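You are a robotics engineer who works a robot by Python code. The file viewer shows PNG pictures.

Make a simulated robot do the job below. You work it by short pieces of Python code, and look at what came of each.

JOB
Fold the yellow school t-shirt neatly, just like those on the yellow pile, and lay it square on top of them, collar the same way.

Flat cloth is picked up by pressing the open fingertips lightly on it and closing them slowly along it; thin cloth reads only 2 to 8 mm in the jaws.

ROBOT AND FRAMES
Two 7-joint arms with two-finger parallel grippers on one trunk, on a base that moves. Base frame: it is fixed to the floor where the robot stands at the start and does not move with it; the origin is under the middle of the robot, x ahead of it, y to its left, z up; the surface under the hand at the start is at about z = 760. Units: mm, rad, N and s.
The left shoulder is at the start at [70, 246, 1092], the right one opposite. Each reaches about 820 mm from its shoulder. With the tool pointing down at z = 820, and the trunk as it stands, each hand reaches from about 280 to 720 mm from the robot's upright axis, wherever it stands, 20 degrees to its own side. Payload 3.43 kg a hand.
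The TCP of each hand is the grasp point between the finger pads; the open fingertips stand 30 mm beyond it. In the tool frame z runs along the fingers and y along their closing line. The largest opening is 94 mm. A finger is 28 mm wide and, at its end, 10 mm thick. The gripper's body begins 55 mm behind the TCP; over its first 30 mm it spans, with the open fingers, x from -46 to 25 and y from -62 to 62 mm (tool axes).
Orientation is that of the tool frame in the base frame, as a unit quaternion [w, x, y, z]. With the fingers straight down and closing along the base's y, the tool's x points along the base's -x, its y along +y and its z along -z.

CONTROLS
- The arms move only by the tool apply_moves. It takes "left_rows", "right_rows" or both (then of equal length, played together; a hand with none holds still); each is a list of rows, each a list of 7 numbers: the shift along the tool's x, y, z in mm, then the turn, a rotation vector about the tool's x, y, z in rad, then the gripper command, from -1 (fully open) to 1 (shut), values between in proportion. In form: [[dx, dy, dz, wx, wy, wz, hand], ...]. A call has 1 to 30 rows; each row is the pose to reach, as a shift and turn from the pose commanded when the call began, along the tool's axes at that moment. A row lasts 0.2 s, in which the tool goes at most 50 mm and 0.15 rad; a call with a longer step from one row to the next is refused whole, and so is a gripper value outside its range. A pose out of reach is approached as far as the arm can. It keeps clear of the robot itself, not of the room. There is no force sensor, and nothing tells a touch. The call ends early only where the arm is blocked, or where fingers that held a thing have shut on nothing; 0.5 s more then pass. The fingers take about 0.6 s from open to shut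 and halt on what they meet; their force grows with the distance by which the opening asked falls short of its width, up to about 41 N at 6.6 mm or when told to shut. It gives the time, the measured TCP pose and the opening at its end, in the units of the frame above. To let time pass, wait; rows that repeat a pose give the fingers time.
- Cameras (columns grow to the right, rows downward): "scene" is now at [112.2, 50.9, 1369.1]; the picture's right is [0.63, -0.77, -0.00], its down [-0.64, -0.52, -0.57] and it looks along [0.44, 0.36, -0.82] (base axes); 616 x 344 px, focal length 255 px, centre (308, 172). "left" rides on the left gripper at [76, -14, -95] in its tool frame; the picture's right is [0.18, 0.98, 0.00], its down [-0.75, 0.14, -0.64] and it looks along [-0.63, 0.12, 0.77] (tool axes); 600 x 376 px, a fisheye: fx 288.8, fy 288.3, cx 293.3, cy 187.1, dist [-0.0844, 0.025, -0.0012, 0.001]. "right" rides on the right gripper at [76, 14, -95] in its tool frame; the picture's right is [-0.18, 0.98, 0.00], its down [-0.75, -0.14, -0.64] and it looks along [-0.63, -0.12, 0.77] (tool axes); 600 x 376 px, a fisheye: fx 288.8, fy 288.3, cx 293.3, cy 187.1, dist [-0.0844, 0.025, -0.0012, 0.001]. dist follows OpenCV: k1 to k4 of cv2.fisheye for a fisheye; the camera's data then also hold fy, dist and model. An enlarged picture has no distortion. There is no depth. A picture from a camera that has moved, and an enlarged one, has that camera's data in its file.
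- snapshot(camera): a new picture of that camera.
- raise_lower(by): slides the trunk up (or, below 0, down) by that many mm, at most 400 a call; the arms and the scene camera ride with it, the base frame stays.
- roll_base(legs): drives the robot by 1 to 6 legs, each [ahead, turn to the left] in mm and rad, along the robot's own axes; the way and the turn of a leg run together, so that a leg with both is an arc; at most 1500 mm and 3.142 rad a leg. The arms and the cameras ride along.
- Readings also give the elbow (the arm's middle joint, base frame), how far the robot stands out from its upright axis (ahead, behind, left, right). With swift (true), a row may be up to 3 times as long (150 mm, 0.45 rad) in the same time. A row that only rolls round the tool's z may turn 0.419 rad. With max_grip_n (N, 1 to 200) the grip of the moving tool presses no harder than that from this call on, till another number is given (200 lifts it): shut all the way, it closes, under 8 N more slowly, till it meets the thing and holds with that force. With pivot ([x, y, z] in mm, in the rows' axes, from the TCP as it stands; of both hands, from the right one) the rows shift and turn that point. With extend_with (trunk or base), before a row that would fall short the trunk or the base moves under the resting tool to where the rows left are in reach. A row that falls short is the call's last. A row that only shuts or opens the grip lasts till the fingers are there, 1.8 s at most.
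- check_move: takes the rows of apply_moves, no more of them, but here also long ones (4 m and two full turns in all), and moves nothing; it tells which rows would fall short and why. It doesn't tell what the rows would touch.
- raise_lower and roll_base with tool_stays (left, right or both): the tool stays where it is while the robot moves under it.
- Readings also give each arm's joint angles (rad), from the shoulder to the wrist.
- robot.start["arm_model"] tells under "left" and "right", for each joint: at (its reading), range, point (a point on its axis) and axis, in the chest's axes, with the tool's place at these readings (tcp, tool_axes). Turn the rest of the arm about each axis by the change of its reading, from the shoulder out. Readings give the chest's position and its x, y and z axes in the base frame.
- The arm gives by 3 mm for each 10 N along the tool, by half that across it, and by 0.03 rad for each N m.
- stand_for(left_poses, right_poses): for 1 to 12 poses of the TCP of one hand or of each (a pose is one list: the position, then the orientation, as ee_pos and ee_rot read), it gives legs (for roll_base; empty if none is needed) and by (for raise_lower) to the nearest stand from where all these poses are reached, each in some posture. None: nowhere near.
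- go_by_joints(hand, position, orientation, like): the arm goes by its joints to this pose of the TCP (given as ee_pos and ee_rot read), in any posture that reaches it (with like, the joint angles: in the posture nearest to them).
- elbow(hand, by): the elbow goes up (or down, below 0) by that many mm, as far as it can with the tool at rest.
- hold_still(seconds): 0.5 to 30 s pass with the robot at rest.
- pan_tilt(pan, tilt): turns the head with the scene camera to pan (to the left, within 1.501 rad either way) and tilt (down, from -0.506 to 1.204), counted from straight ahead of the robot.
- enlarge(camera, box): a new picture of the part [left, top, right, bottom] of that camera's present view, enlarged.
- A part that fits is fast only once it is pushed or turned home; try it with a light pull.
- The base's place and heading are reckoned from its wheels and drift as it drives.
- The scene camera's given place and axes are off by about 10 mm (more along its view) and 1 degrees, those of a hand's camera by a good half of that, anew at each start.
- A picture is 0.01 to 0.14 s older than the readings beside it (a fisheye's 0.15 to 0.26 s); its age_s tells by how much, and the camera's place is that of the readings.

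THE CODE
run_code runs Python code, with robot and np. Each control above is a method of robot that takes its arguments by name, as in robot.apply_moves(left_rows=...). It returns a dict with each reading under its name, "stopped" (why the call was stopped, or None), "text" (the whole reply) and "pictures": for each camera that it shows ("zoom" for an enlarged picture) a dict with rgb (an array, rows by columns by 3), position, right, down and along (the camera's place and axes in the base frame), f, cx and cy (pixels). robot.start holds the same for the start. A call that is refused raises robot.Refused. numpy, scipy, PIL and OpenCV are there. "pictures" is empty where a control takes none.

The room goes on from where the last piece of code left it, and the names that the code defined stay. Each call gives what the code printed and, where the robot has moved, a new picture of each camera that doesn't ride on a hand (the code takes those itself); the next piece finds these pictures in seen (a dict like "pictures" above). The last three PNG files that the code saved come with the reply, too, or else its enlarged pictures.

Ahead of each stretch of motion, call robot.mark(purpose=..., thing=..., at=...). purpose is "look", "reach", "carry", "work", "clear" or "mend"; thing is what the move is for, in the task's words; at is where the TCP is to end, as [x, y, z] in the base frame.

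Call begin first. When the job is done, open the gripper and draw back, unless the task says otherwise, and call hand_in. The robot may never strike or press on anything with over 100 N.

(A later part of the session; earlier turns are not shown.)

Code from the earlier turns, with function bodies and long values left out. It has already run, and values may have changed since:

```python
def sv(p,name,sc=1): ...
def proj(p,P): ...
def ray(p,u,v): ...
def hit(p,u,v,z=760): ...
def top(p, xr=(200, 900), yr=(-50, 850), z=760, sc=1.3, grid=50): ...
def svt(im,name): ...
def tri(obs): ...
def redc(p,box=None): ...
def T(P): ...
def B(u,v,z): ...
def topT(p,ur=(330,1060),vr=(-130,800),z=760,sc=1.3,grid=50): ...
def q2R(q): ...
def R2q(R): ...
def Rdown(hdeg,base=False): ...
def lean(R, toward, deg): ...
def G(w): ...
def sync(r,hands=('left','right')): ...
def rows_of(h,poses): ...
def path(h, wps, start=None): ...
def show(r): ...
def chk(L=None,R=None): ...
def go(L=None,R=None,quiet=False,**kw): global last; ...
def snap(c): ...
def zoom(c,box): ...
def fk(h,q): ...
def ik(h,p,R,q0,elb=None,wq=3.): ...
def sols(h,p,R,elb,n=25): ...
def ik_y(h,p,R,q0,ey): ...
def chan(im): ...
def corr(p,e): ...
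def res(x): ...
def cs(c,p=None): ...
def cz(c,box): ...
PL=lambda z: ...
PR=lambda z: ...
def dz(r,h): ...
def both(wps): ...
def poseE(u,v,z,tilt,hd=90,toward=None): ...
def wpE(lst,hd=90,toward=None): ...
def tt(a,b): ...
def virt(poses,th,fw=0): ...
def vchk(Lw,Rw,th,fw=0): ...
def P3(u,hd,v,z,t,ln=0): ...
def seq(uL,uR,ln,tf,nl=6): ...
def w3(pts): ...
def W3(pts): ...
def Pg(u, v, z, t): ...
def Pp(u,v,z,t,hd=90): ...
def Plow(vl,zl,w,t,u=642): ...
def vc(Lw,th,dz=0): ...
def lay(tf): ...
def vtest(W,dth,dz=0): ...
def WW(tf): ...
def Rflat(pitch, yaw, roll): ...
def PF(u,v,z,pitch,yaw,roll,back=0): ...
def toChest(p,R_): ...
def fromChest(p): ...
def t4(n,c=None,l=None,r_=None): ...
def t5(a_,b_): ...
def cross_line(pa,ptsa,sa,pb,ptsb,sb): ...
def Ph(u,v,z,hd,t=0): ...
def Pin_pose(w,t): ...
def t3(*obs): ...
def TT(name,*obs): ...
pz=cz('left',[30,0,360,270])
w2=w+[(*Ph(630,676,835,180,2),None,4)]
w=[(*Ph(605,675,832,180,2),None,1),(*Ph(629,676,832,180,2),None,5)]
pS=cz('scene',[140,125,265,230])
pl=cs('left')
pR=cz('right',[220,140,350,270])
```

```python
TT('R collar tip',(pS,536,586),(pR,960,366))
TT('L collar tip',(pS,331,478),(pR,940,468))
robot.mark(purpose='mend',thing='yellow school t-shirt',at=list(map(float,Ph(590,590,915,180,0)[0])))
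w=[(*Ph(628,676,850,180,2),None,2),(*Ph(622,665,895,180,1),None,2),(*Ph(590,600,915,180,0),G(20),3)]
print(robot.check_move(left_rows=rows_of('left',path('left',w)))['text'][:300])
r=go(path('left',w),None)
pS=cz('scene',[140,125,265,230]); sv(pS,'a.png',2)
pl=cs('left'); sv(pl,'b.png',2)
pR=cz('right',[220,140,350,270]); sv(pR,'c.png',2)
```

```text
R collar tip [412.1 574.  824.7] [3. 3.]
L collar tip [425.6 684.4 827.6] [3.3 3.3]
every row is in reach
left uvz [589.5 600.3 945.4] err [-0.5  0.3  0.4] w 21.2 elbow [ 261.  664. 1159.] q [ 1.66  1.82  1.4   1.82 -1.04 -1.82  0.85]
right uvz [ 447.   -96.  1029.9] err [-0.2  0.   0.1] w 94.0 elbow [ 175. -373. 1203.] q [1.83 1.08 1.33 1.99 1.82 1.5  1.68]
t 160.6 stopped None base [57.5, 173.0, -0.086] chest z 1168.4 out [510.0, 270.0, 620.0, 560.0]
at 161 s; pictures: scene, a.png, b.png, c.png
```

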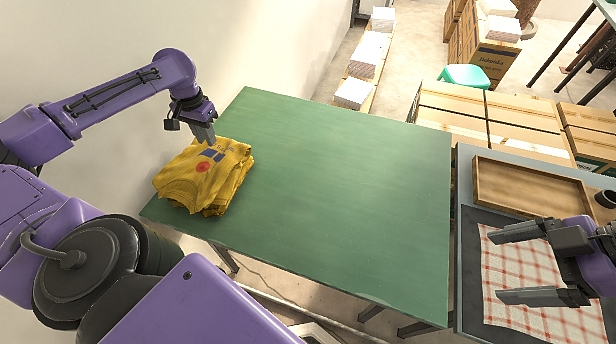

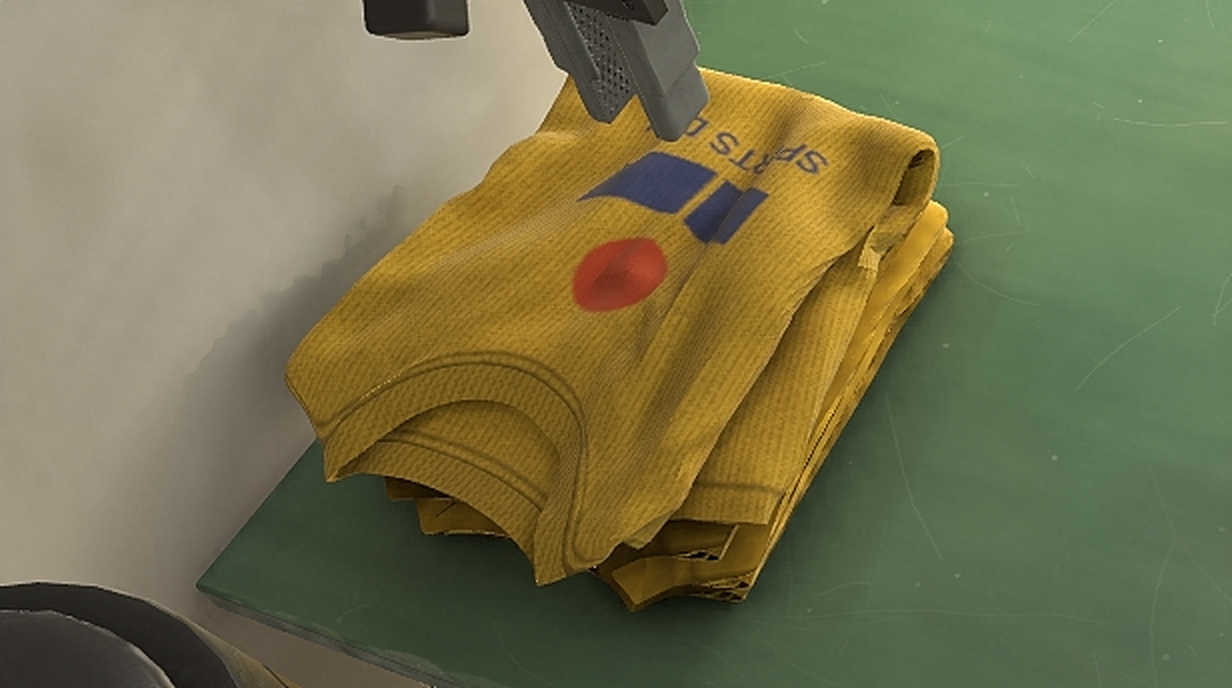

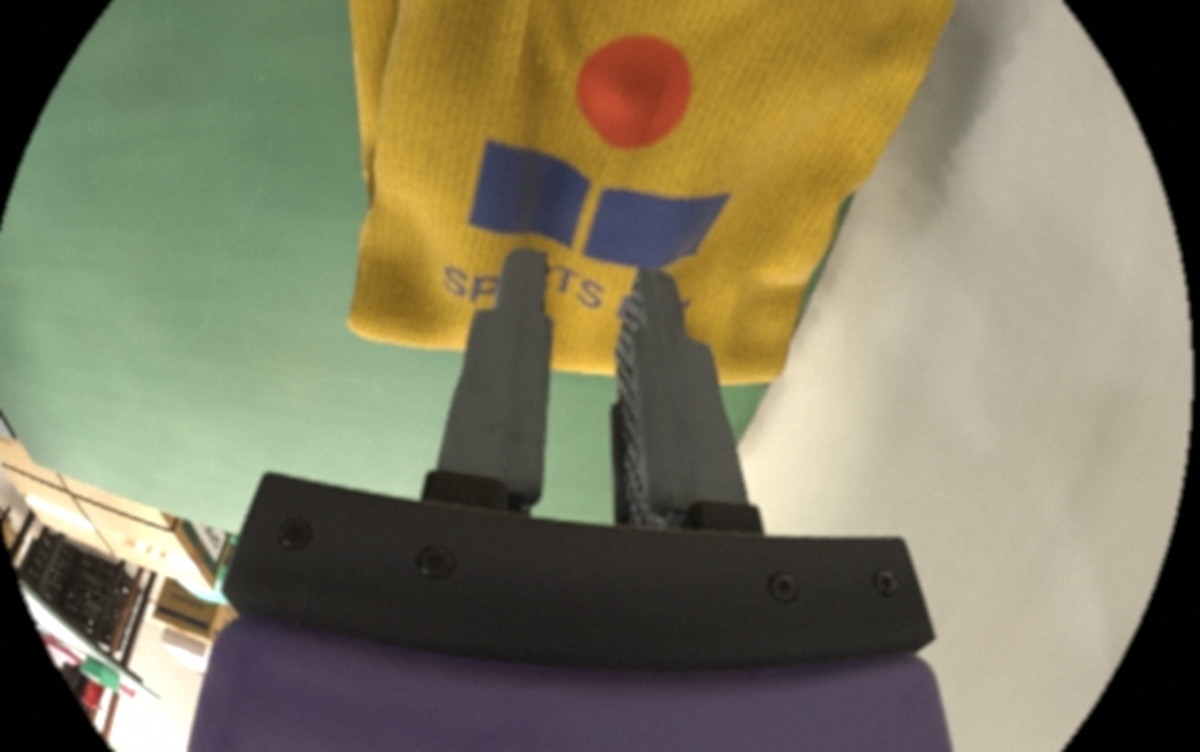

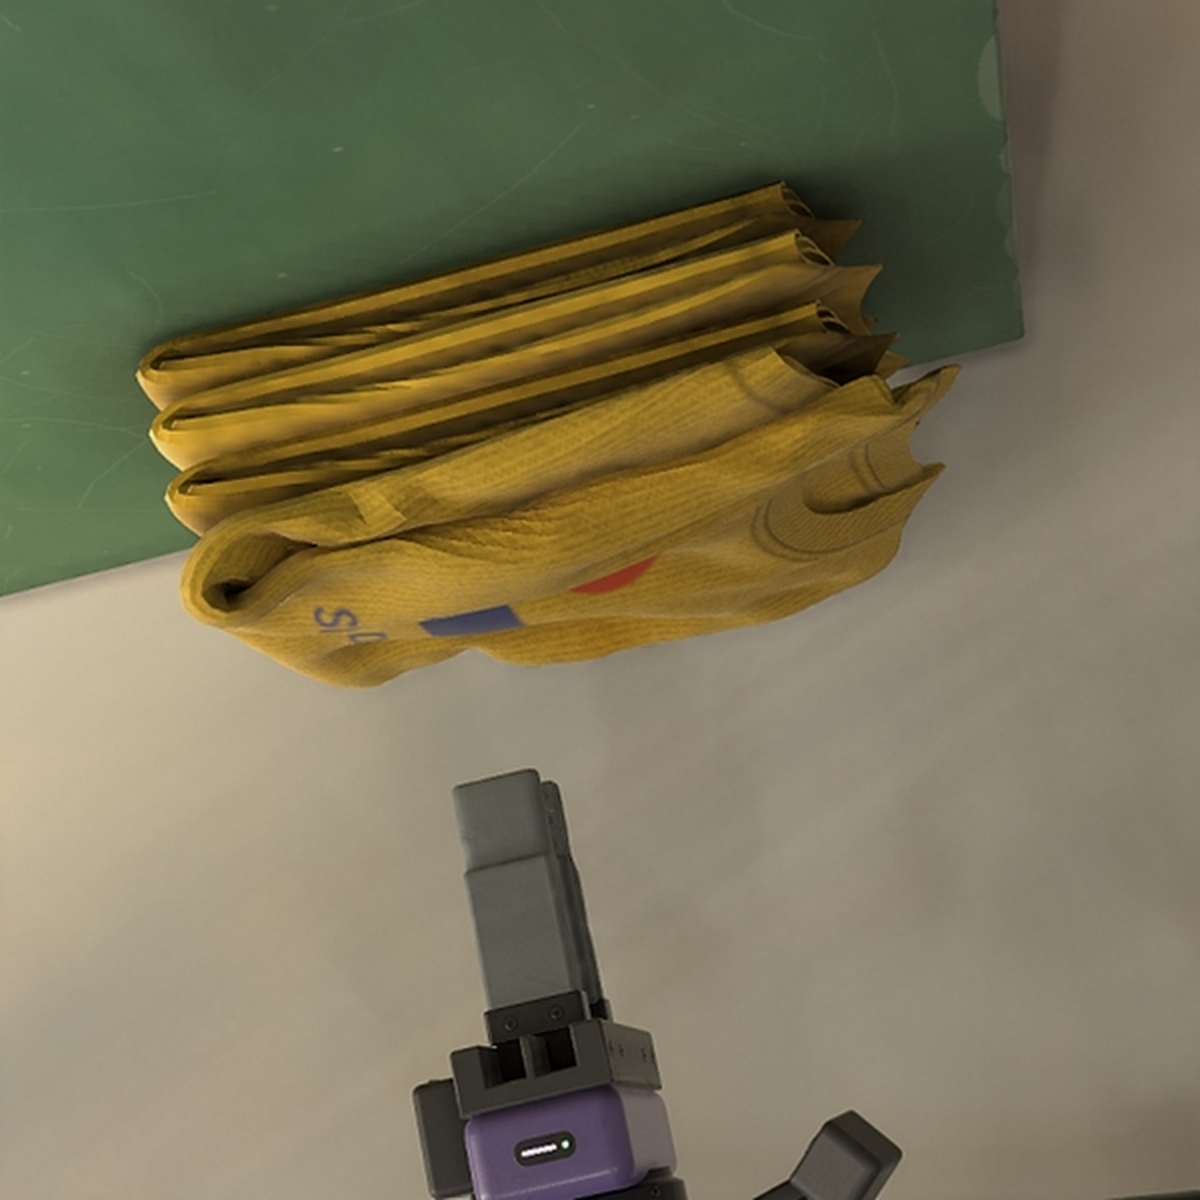

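```python
pz=cz('left',[120,0,500,240]); sv(pz,'a.png',2)
TT('R collar tip',(pS,537,586),(pR,960,366))
TT('L collar tip',(pS,327,481),(pR,945,465))
TT('R shoulder',(pS,645,547),(pR,877,377))
TT('R hem',(pS,768,524),(pR,772,347))
TT('R fold',(pS,932,145),(pR,192,600),(pl,350,325))
TT('blue R far',(pS,768,192),(pl,470,226),(pR,420,622))
TT('blue R near',(pS,727,243),(pl,487,141),(pR,507,605))
TT('blue L near',(pS,578,200),(pl,731,193))
TT('blue mid near',(pS,675,213),(pl,604,188))
TT('red c',(pS,620,274),(pl,634,91))
print('L fold',np.round(T(hit(pl,390,190,850)),0), np.round(T(hit(pl,390,190,840)),0))
svt(topT(pS,ur=(390,730),vr=(470,780),z=845,sc=2.5,grid=25),'b.png')
svt(topT(pl,ur=(390,730),vr=(470,780),z=848,sc=2.5,grid=25),'c.png')
```

```text
R collar tip [412.4 573.6 824.6] [2.8 2.8]
L collar tip [424.1 685.7 826.4] [2.9 2.9]
R shoulder [439.5 537.1 832.6] [2.5 2.5]
R hem [467.7 497.7 827.6] [2.3 2.3]
R fold [659.1 511.8 856.4] [2.7 3.9 2. ]
blue R far [600.6 562.8 867.2] [2.2 2.5 4.5]
blue R near [569.6 565.  867.5] [3.  3.8 6.7]
blue L near [573.6 652.1 853.5] [0.1 0.1]
blue mid near [582.3 606.6 852.7] [0.2 0.2]
red c [543.3 609.3 854.1] [0.3 0.3]
L fold [659. 708. 850.] [666. 714. 840.]
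at 161 s; pictures: a.png, b.png, c.png
```

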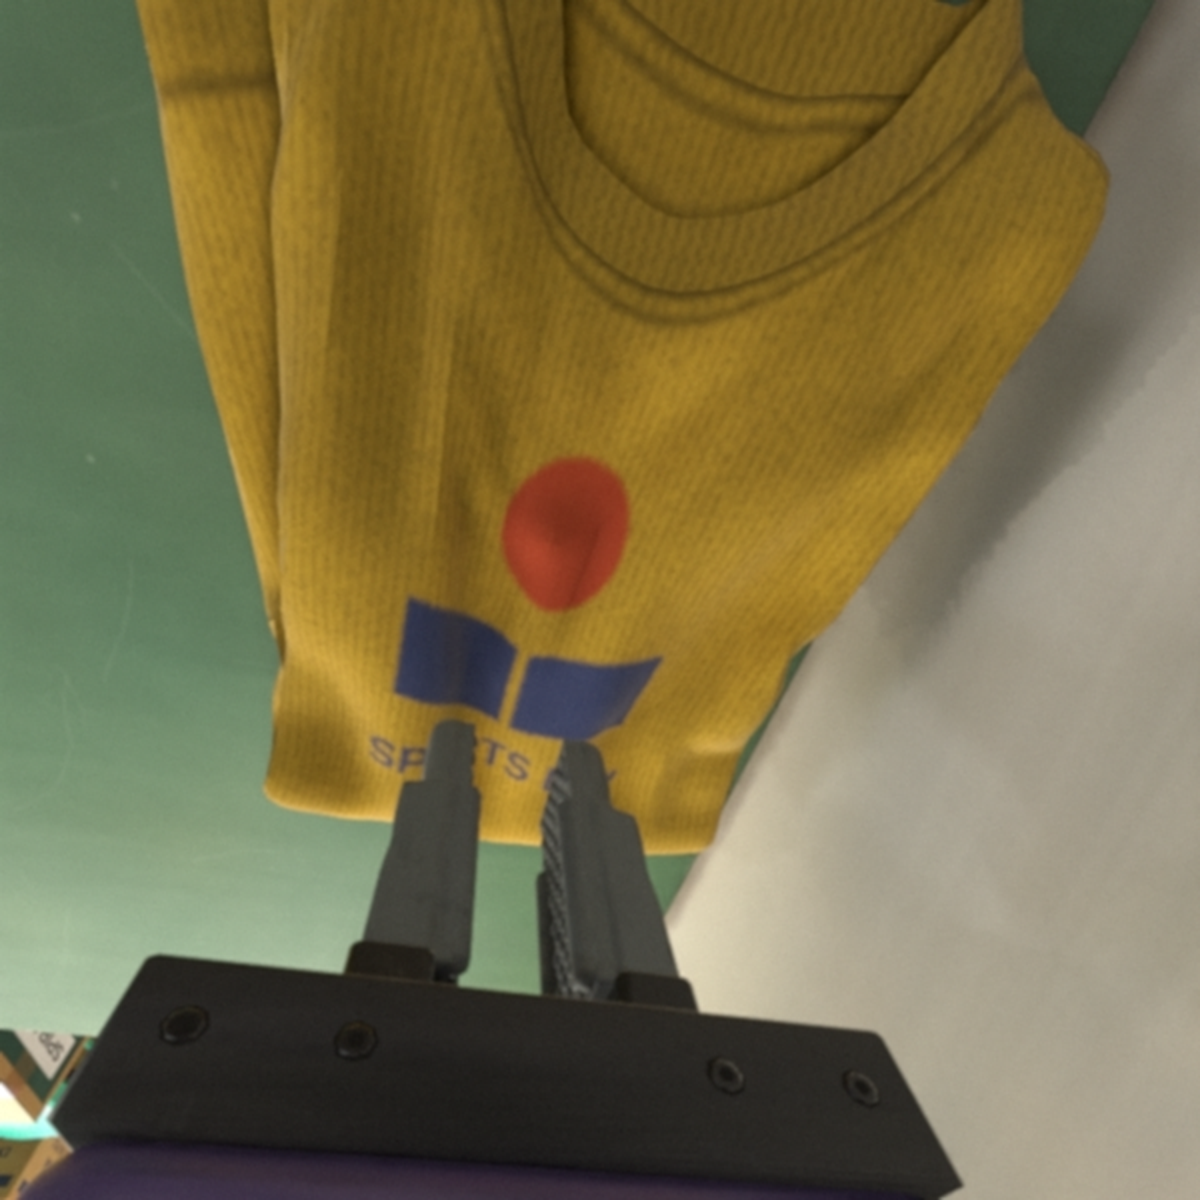

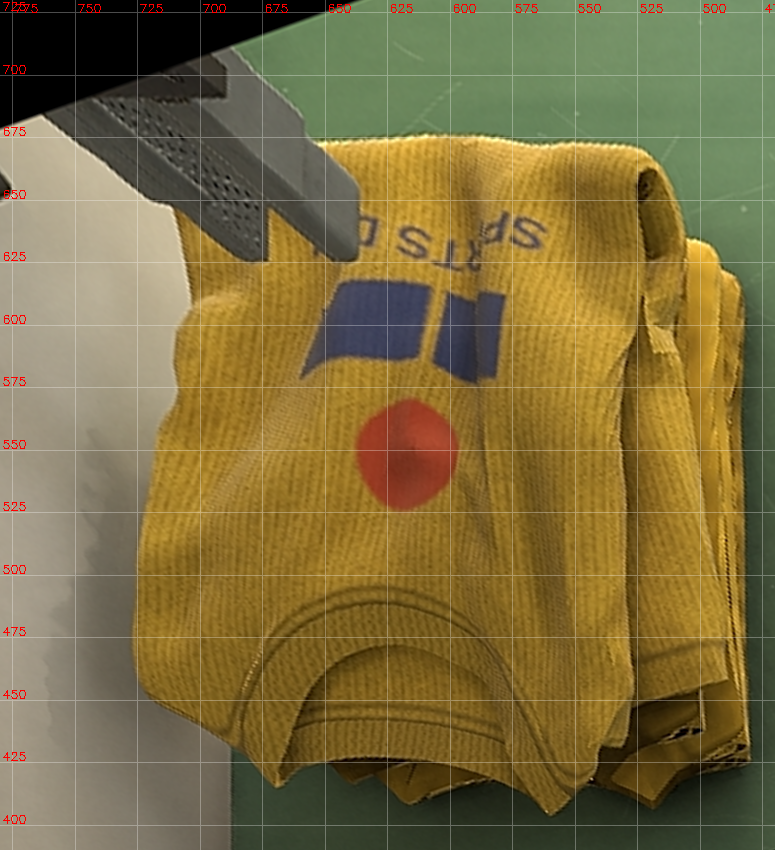

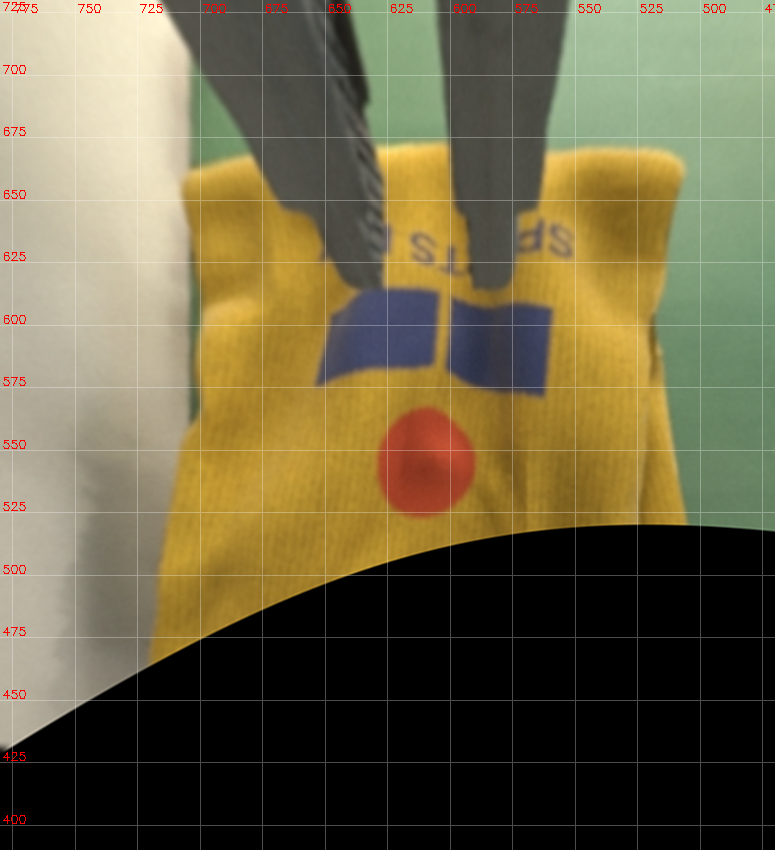

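```python
robot.mark(purpose='mend',thing='yellow school t-shirt',at=list(map(float,Ph(516,551,834,180,0)[0])))
w=[(*Ph(515,572,888,180,0),G(12),3),(*Ph(506,568,855,180,0),None,2),(*Ph(507,566,835,180,0),None,3),(*Ph(512,558,834,180,0),None,2)]
print(robot.check_move(left_rows=rows_of('left',path('left',w)))['text'][:300])
r=go(path('left',w),None)
pS=cz('scene',[140,125,265,230]); sv(pS,'a.png',2)
pl=cs('left'); sv(pl,'b.png',2)
pR=cz('right',[220,140,350,270]); sv(pR,'c.png',2)
```

```text
every row is in reach
left uvz [511.3 558.9 864.4] err [-0.7  0.9  0.4] w 12.0 elbow [ 210.  666. 1154.] q [ 1.61  1.99  1.19  2.12 -1.32 -1.54  0.89]
right uvz [ 447.   -95.9 1029.9] err [-0.2  0.1  0.1] w 94.0 elbow [ 175. -373. 1203.] q [1.83 1.08 1.33 1.99 1.82 1.5  1.68]
t 162.9 stopped None base [57.5, 173.0, -0.086] chest z 1168.4 out [510.0, 270.0, 590.0, 560.0]
at 163 s; pictures: scene, a.png, b.png, c.png
```

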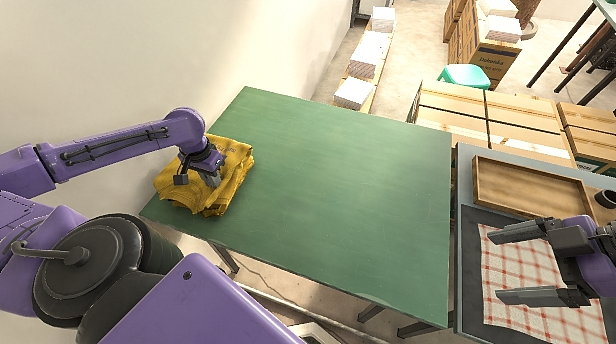

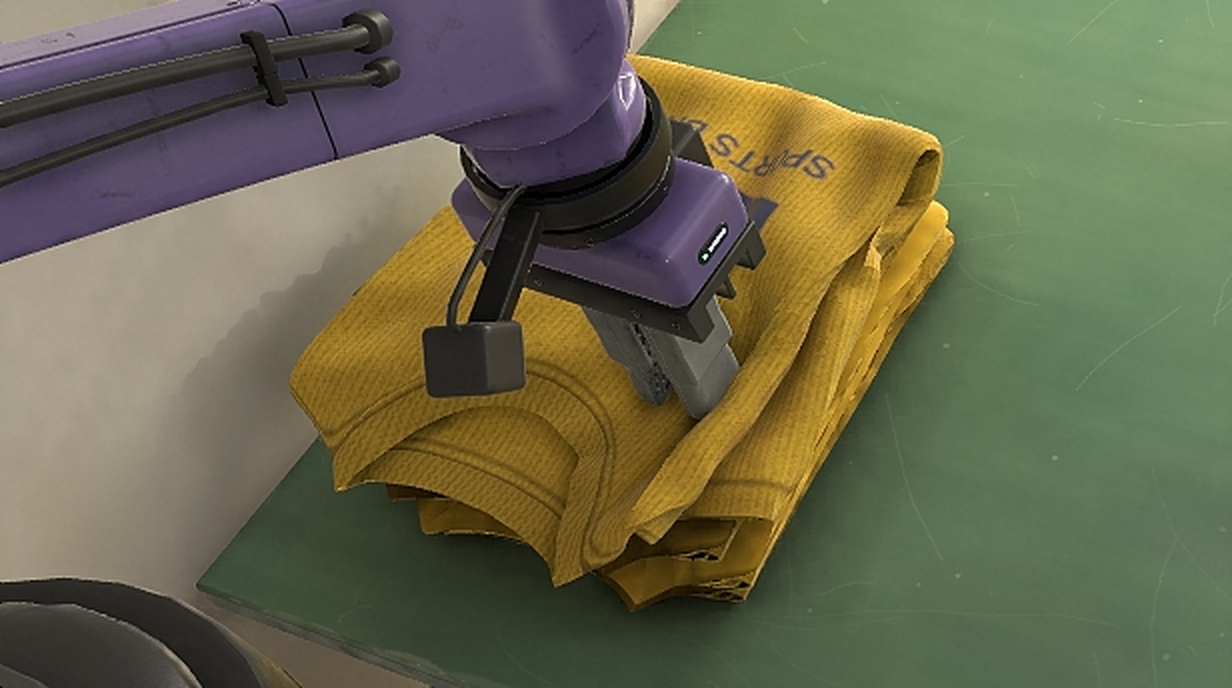

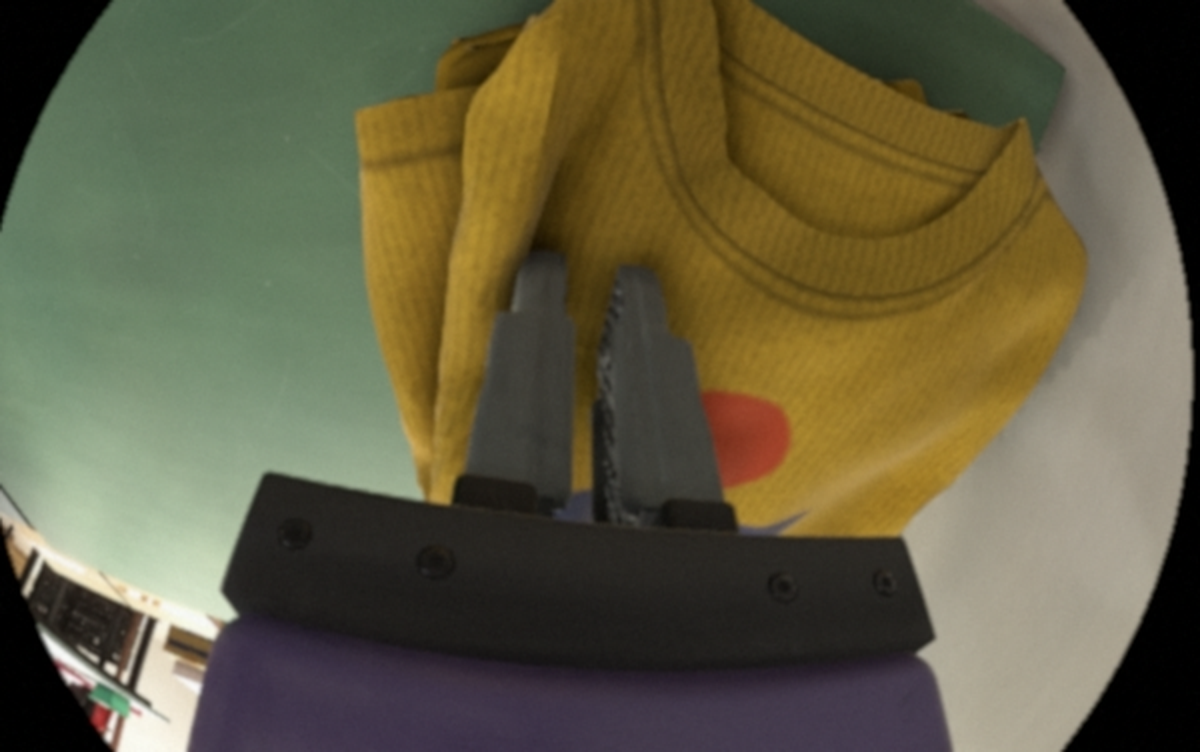

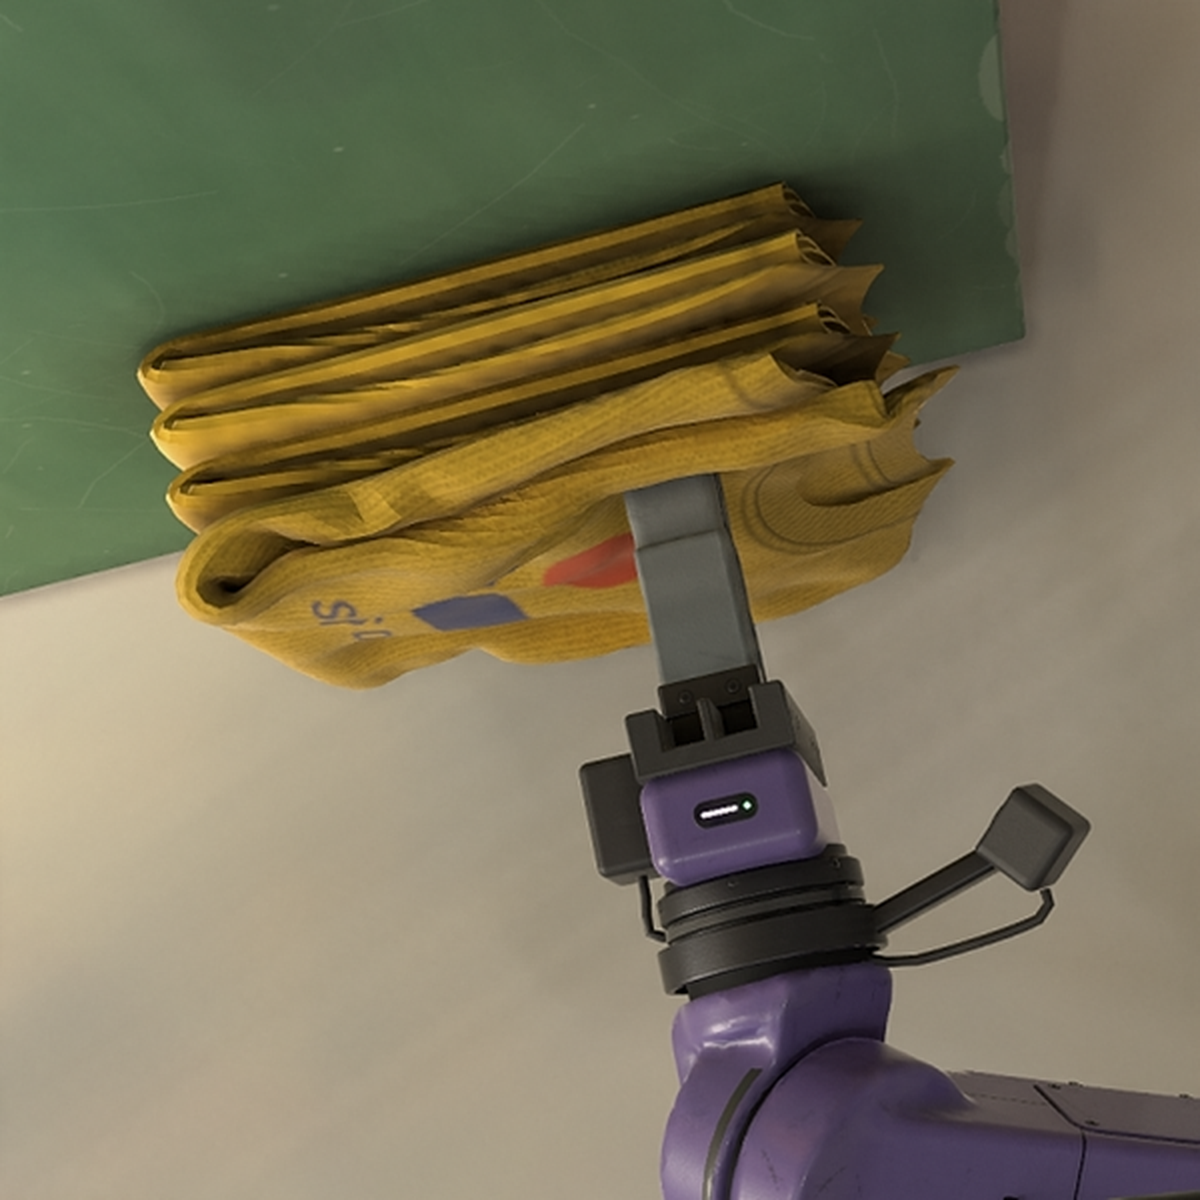

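```python
TT('R collar tip',(pS,556,588),(pR,958,366))
TT('L collar tip',(pS,337,490),(pR,955,460))
w=[(*Ph(519,549,834,180,0),None,3),(*Ph(519,549,850,180,0),None,2),(*Ph(530,552,890,180,0),None,2),(*Ph(610,560,915,180,0),G(40),3)]
print(robot.check_move(left_rows=rows_of('left',path('left',w)))['text'][:300])
r=go(path('left',w),None)
pS=cz('scene',[140,125,265,230]); sv(pS,'a.png',2)
pl=cs('left'); sv(pl,'b.png',2)
pR=cz('right',[220,140,350,270]); sv(pR,'c.png',2)
```

```text
R collar tip [413.3 564.2 827.3] [2.8 2.8]
L collar tip [420.7 677.4 827.9] [2.3 2.3]
every row is in reach
left uvz [610.3 559.7 945.1] err [ 0.3 -0.3  0.1] w 40.0 elbow [ 290.  659. 1162.] q [ 1.67  1.72  1.39  1.83 -1.04 -1.81  0.96]
right uvz [ 447.6  -96.  1029.7] err [ 0.4  0.  -0.1] w 94.0 elbow [ 175. -373. 1203.] q [1.83 1.08 1.33 1.99 1.81 1.5  1.68]
t 165.6 stopped None base [57.5, 173.0, -0.086] chest z 1168.4 out [510.0, 270.0, 610.0, 560.0]
at 166 s; pictures: scene, a.png, b.png, c.png
```

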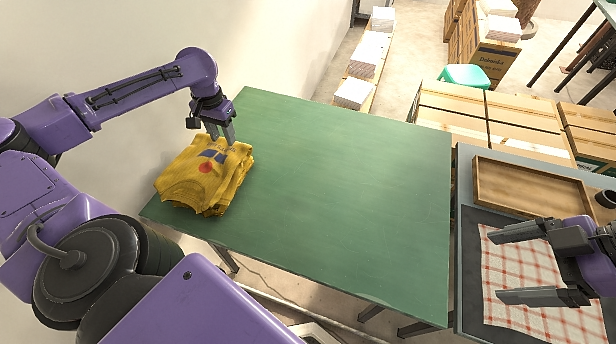

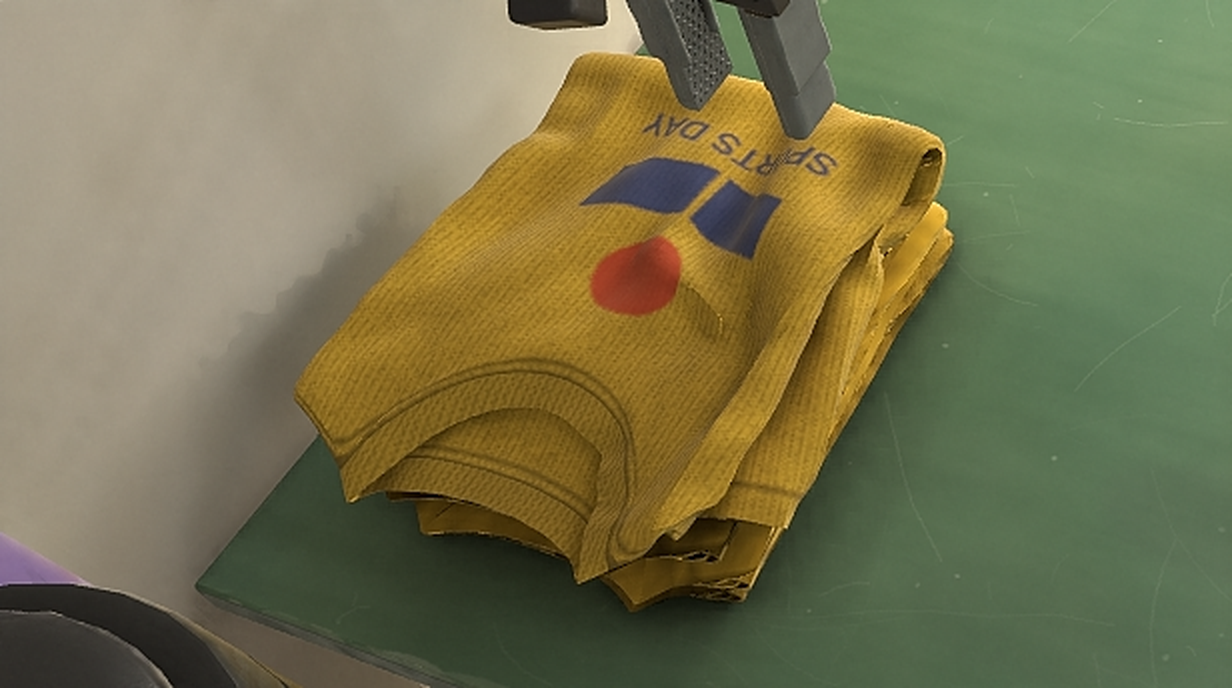

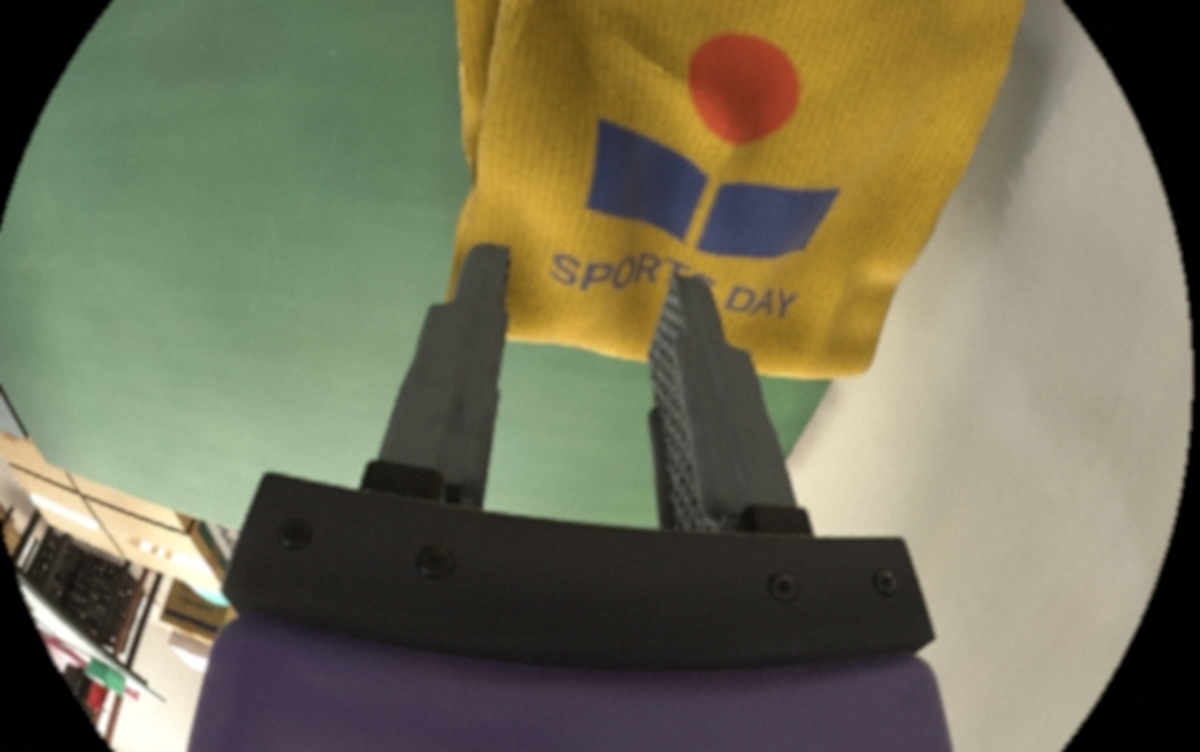

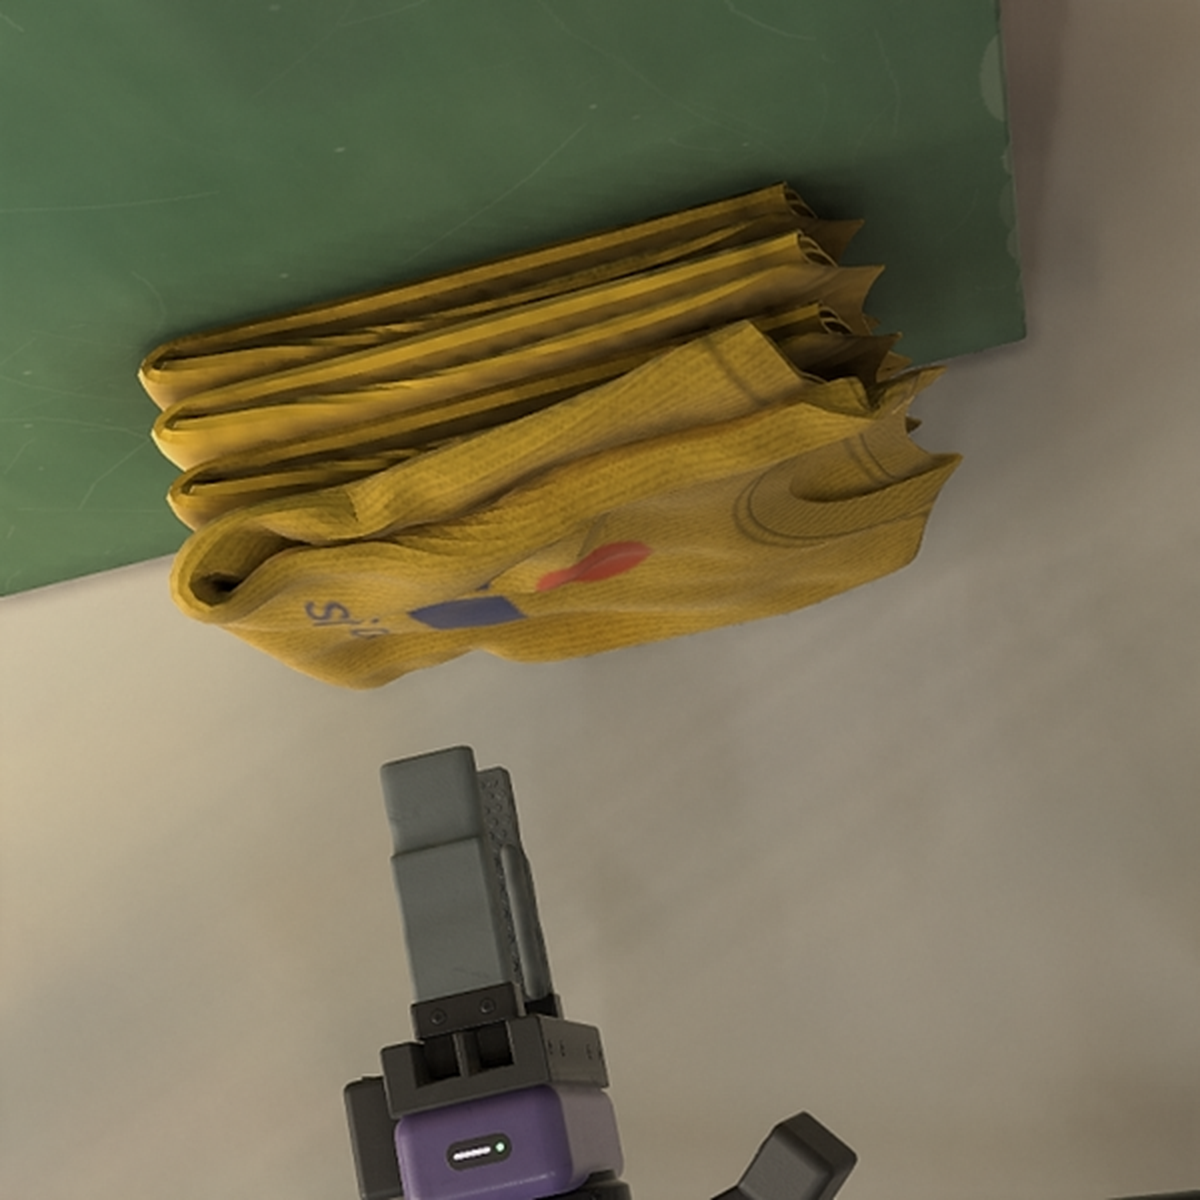

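```python
pz=cz('left',[150,0,530,240]); sv(pz,'a.png',2)
TT('R collar tip',(pS,579,584),(pR,946,367))
TT('L collar tip',(pS,348,503),(pR,963,454))
TT('L shoulder',(pS,294,396),(pR,915,560))
TT('R shoulder',(pS,678,538),(pR,857,379))
TT('R hem',(pS,786,529),(pR,747,320))
TT('hem stitch',(pS,800,497),(pR,703,336))
TT('R fold',(pS,938,148),(pR,182,598))
TT('L fold',(pS,580,56),(pR,362,688),(pl,868,373))
TT('blue R far',(pS,781,199),(pl,588,205),(pR,408,612))
TT('blue R near',(pS,753,258),(pl,599,119))
TT('blue L near',(pS,579,205),(pl,839,189))
TT('red c',(pS,636,279),(pl,743,86))
TT('pile top collar tip R',(pS,600,568),(pR,897,334))
svt(topT(pS,ur=(390,730),vr=(470,780),z=840,sc=2.5,grid=25),'b.png')
pS2=cz('scene',[190,165,250,225]); sv(pS2,'c.png',2)
```

```text
R collar tip [417.9 555.2 828.9] [2.7 2.7]
L collar tip [417.7 668.7 828.1] [2.6 2.6]
L shoulder [444.3 702.5 854.4] [2.5 2.5]
R shoulder [446.6 524.9 835.1] [2. 2.]
R hem [473.  494.6 817.7] [2.8 2.8]
hem stitch [487.6 496.  818.9] [2.3 2.3]
R fold [663.2 512.  853.5] [3.9 3.9]
L fold [662.7 711.  849.7] [5.4 2.4 3. ]
blue R far [605.3 560.6 862.5] [4.5 0.9 3.6]
blue R near [575.9 560.7 849.5] [2.2 2.2]
blue L near [586.4 667.9 829.5] [1.2 1.2]
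red c [553.5 610.8 838.1] [2.2 2.2]
pile top collar tip R [431.4 560.9 812.6] [1.7 1.7]
at 166 s; pictures: a.png, b.png, c.png
```

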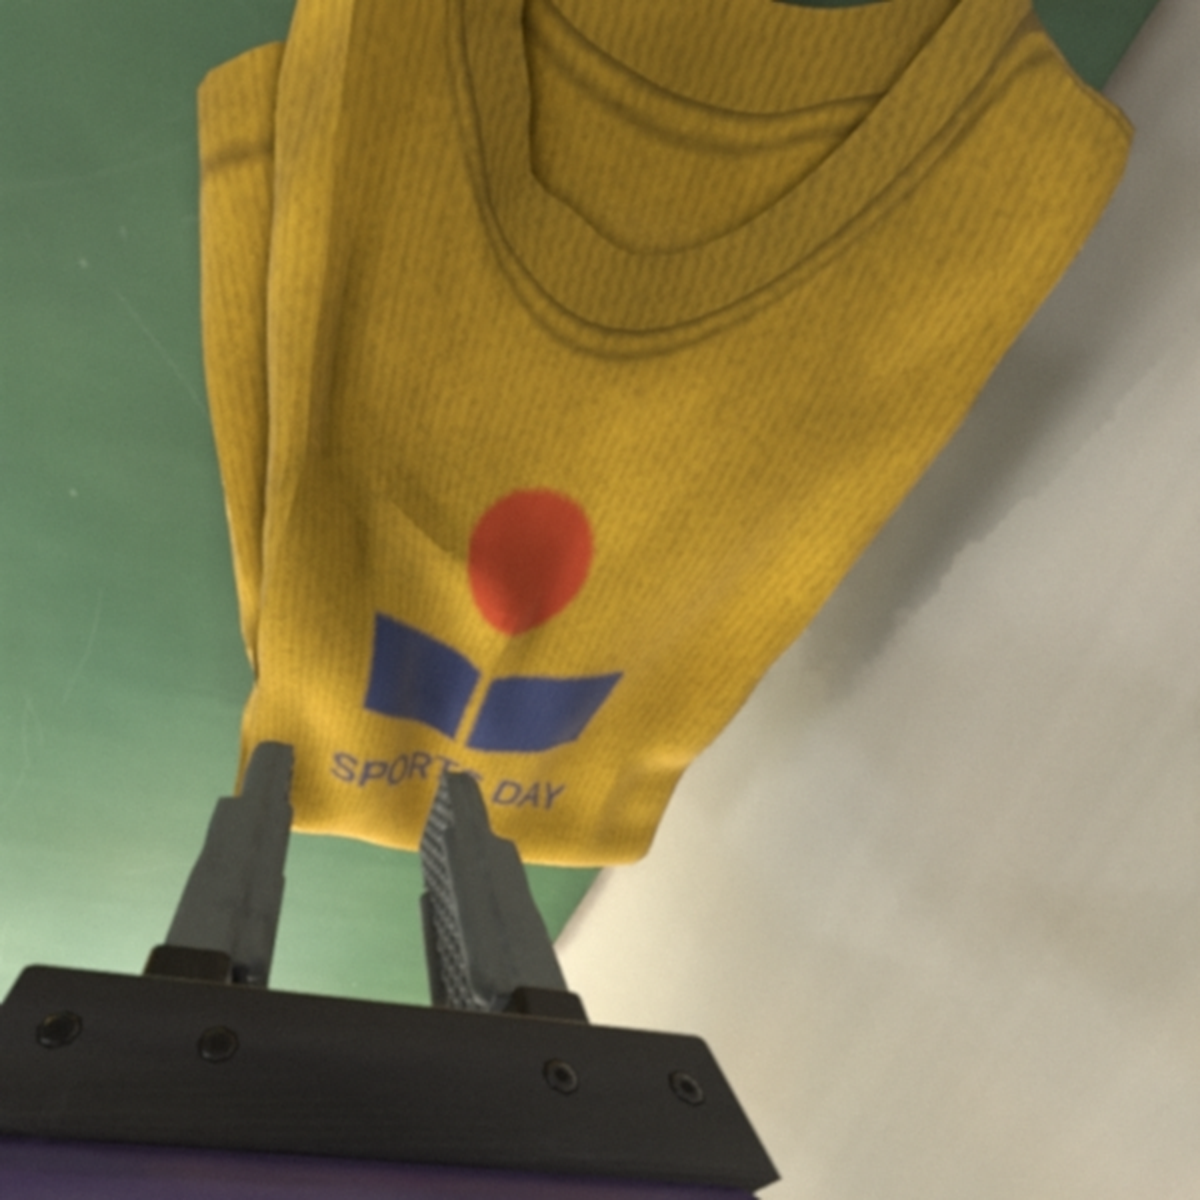

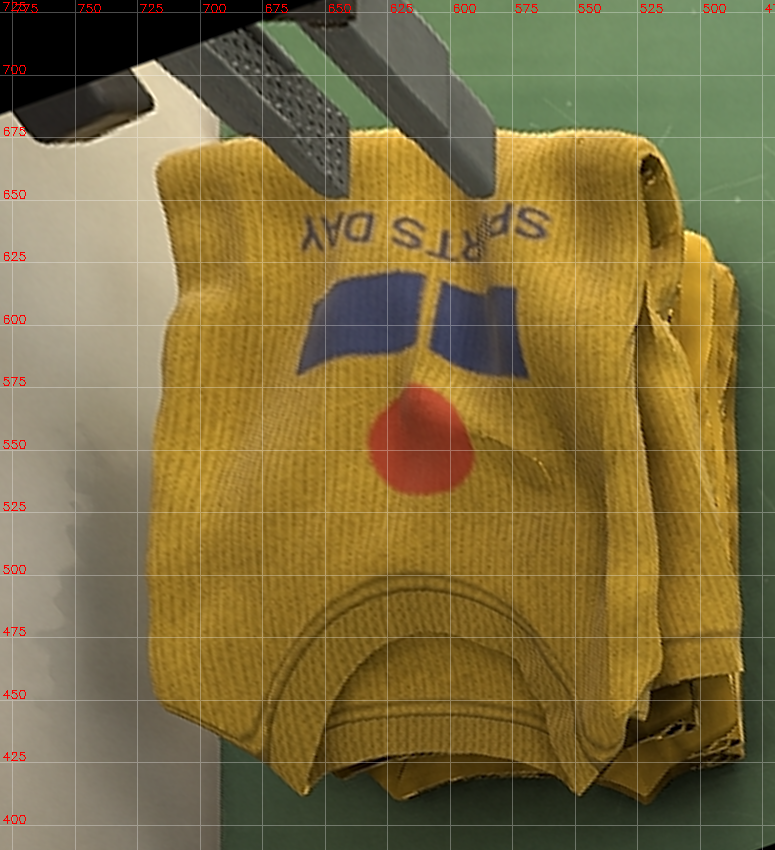

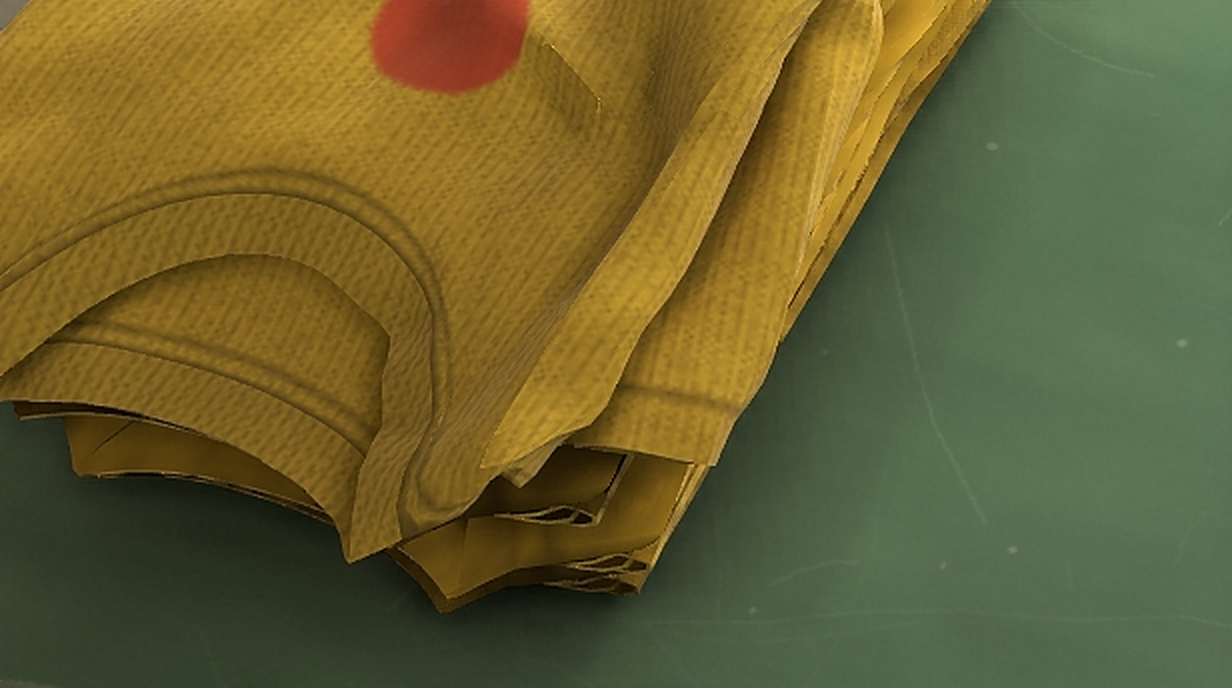

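```python
robot.mark(purpose='work',thing='yellow school t-shirt',at=list(map(float,Ph(652,558,830,180,0)[0])))
w=[(*Ph(650,558,885,180,0),G(42),2),(*Ph(652,558,850,180,0),None,2),(*Ph(652,558,830,180,0),None,3)]
print(robot.check_move(left_rows=rows_of('left',path('left',w)))['text'][:300])
r=go(path('left',w),None)
pS=cz('scene',[140,125,265,230]); sv(pS,'a.png',2)
pl=cs('left'); sv(pl,'b.png',2)
pR=cz('right',[220,140,350,270]); sv(pR,'c.png',2)
```

```text
every row is in reach
left uvz [651.9 558.1 862.4] err [-0.1  0.1  2.4] w 41.8 elbow [ 344.  640. 1159.] q [ 1.58  1.51  1.24  1.59 -1.15 -1.48  0.78]
right uvz [ 446.5  -96.3 1029.9] err [-0.7 -0.3  0.1] w 94.0 elbow [ 175. -373. 1203.] q [1.83 1.08 1.33 1.99 1.81 1.5  1.68]
t 167.6 stopped None base [57.5, 173.0, -0.086] chest z 1168.5 out [510.0, 270.0, 600.0, 560.0]
at 168 s; pictures: scene, a.png, b.png, c.png
```

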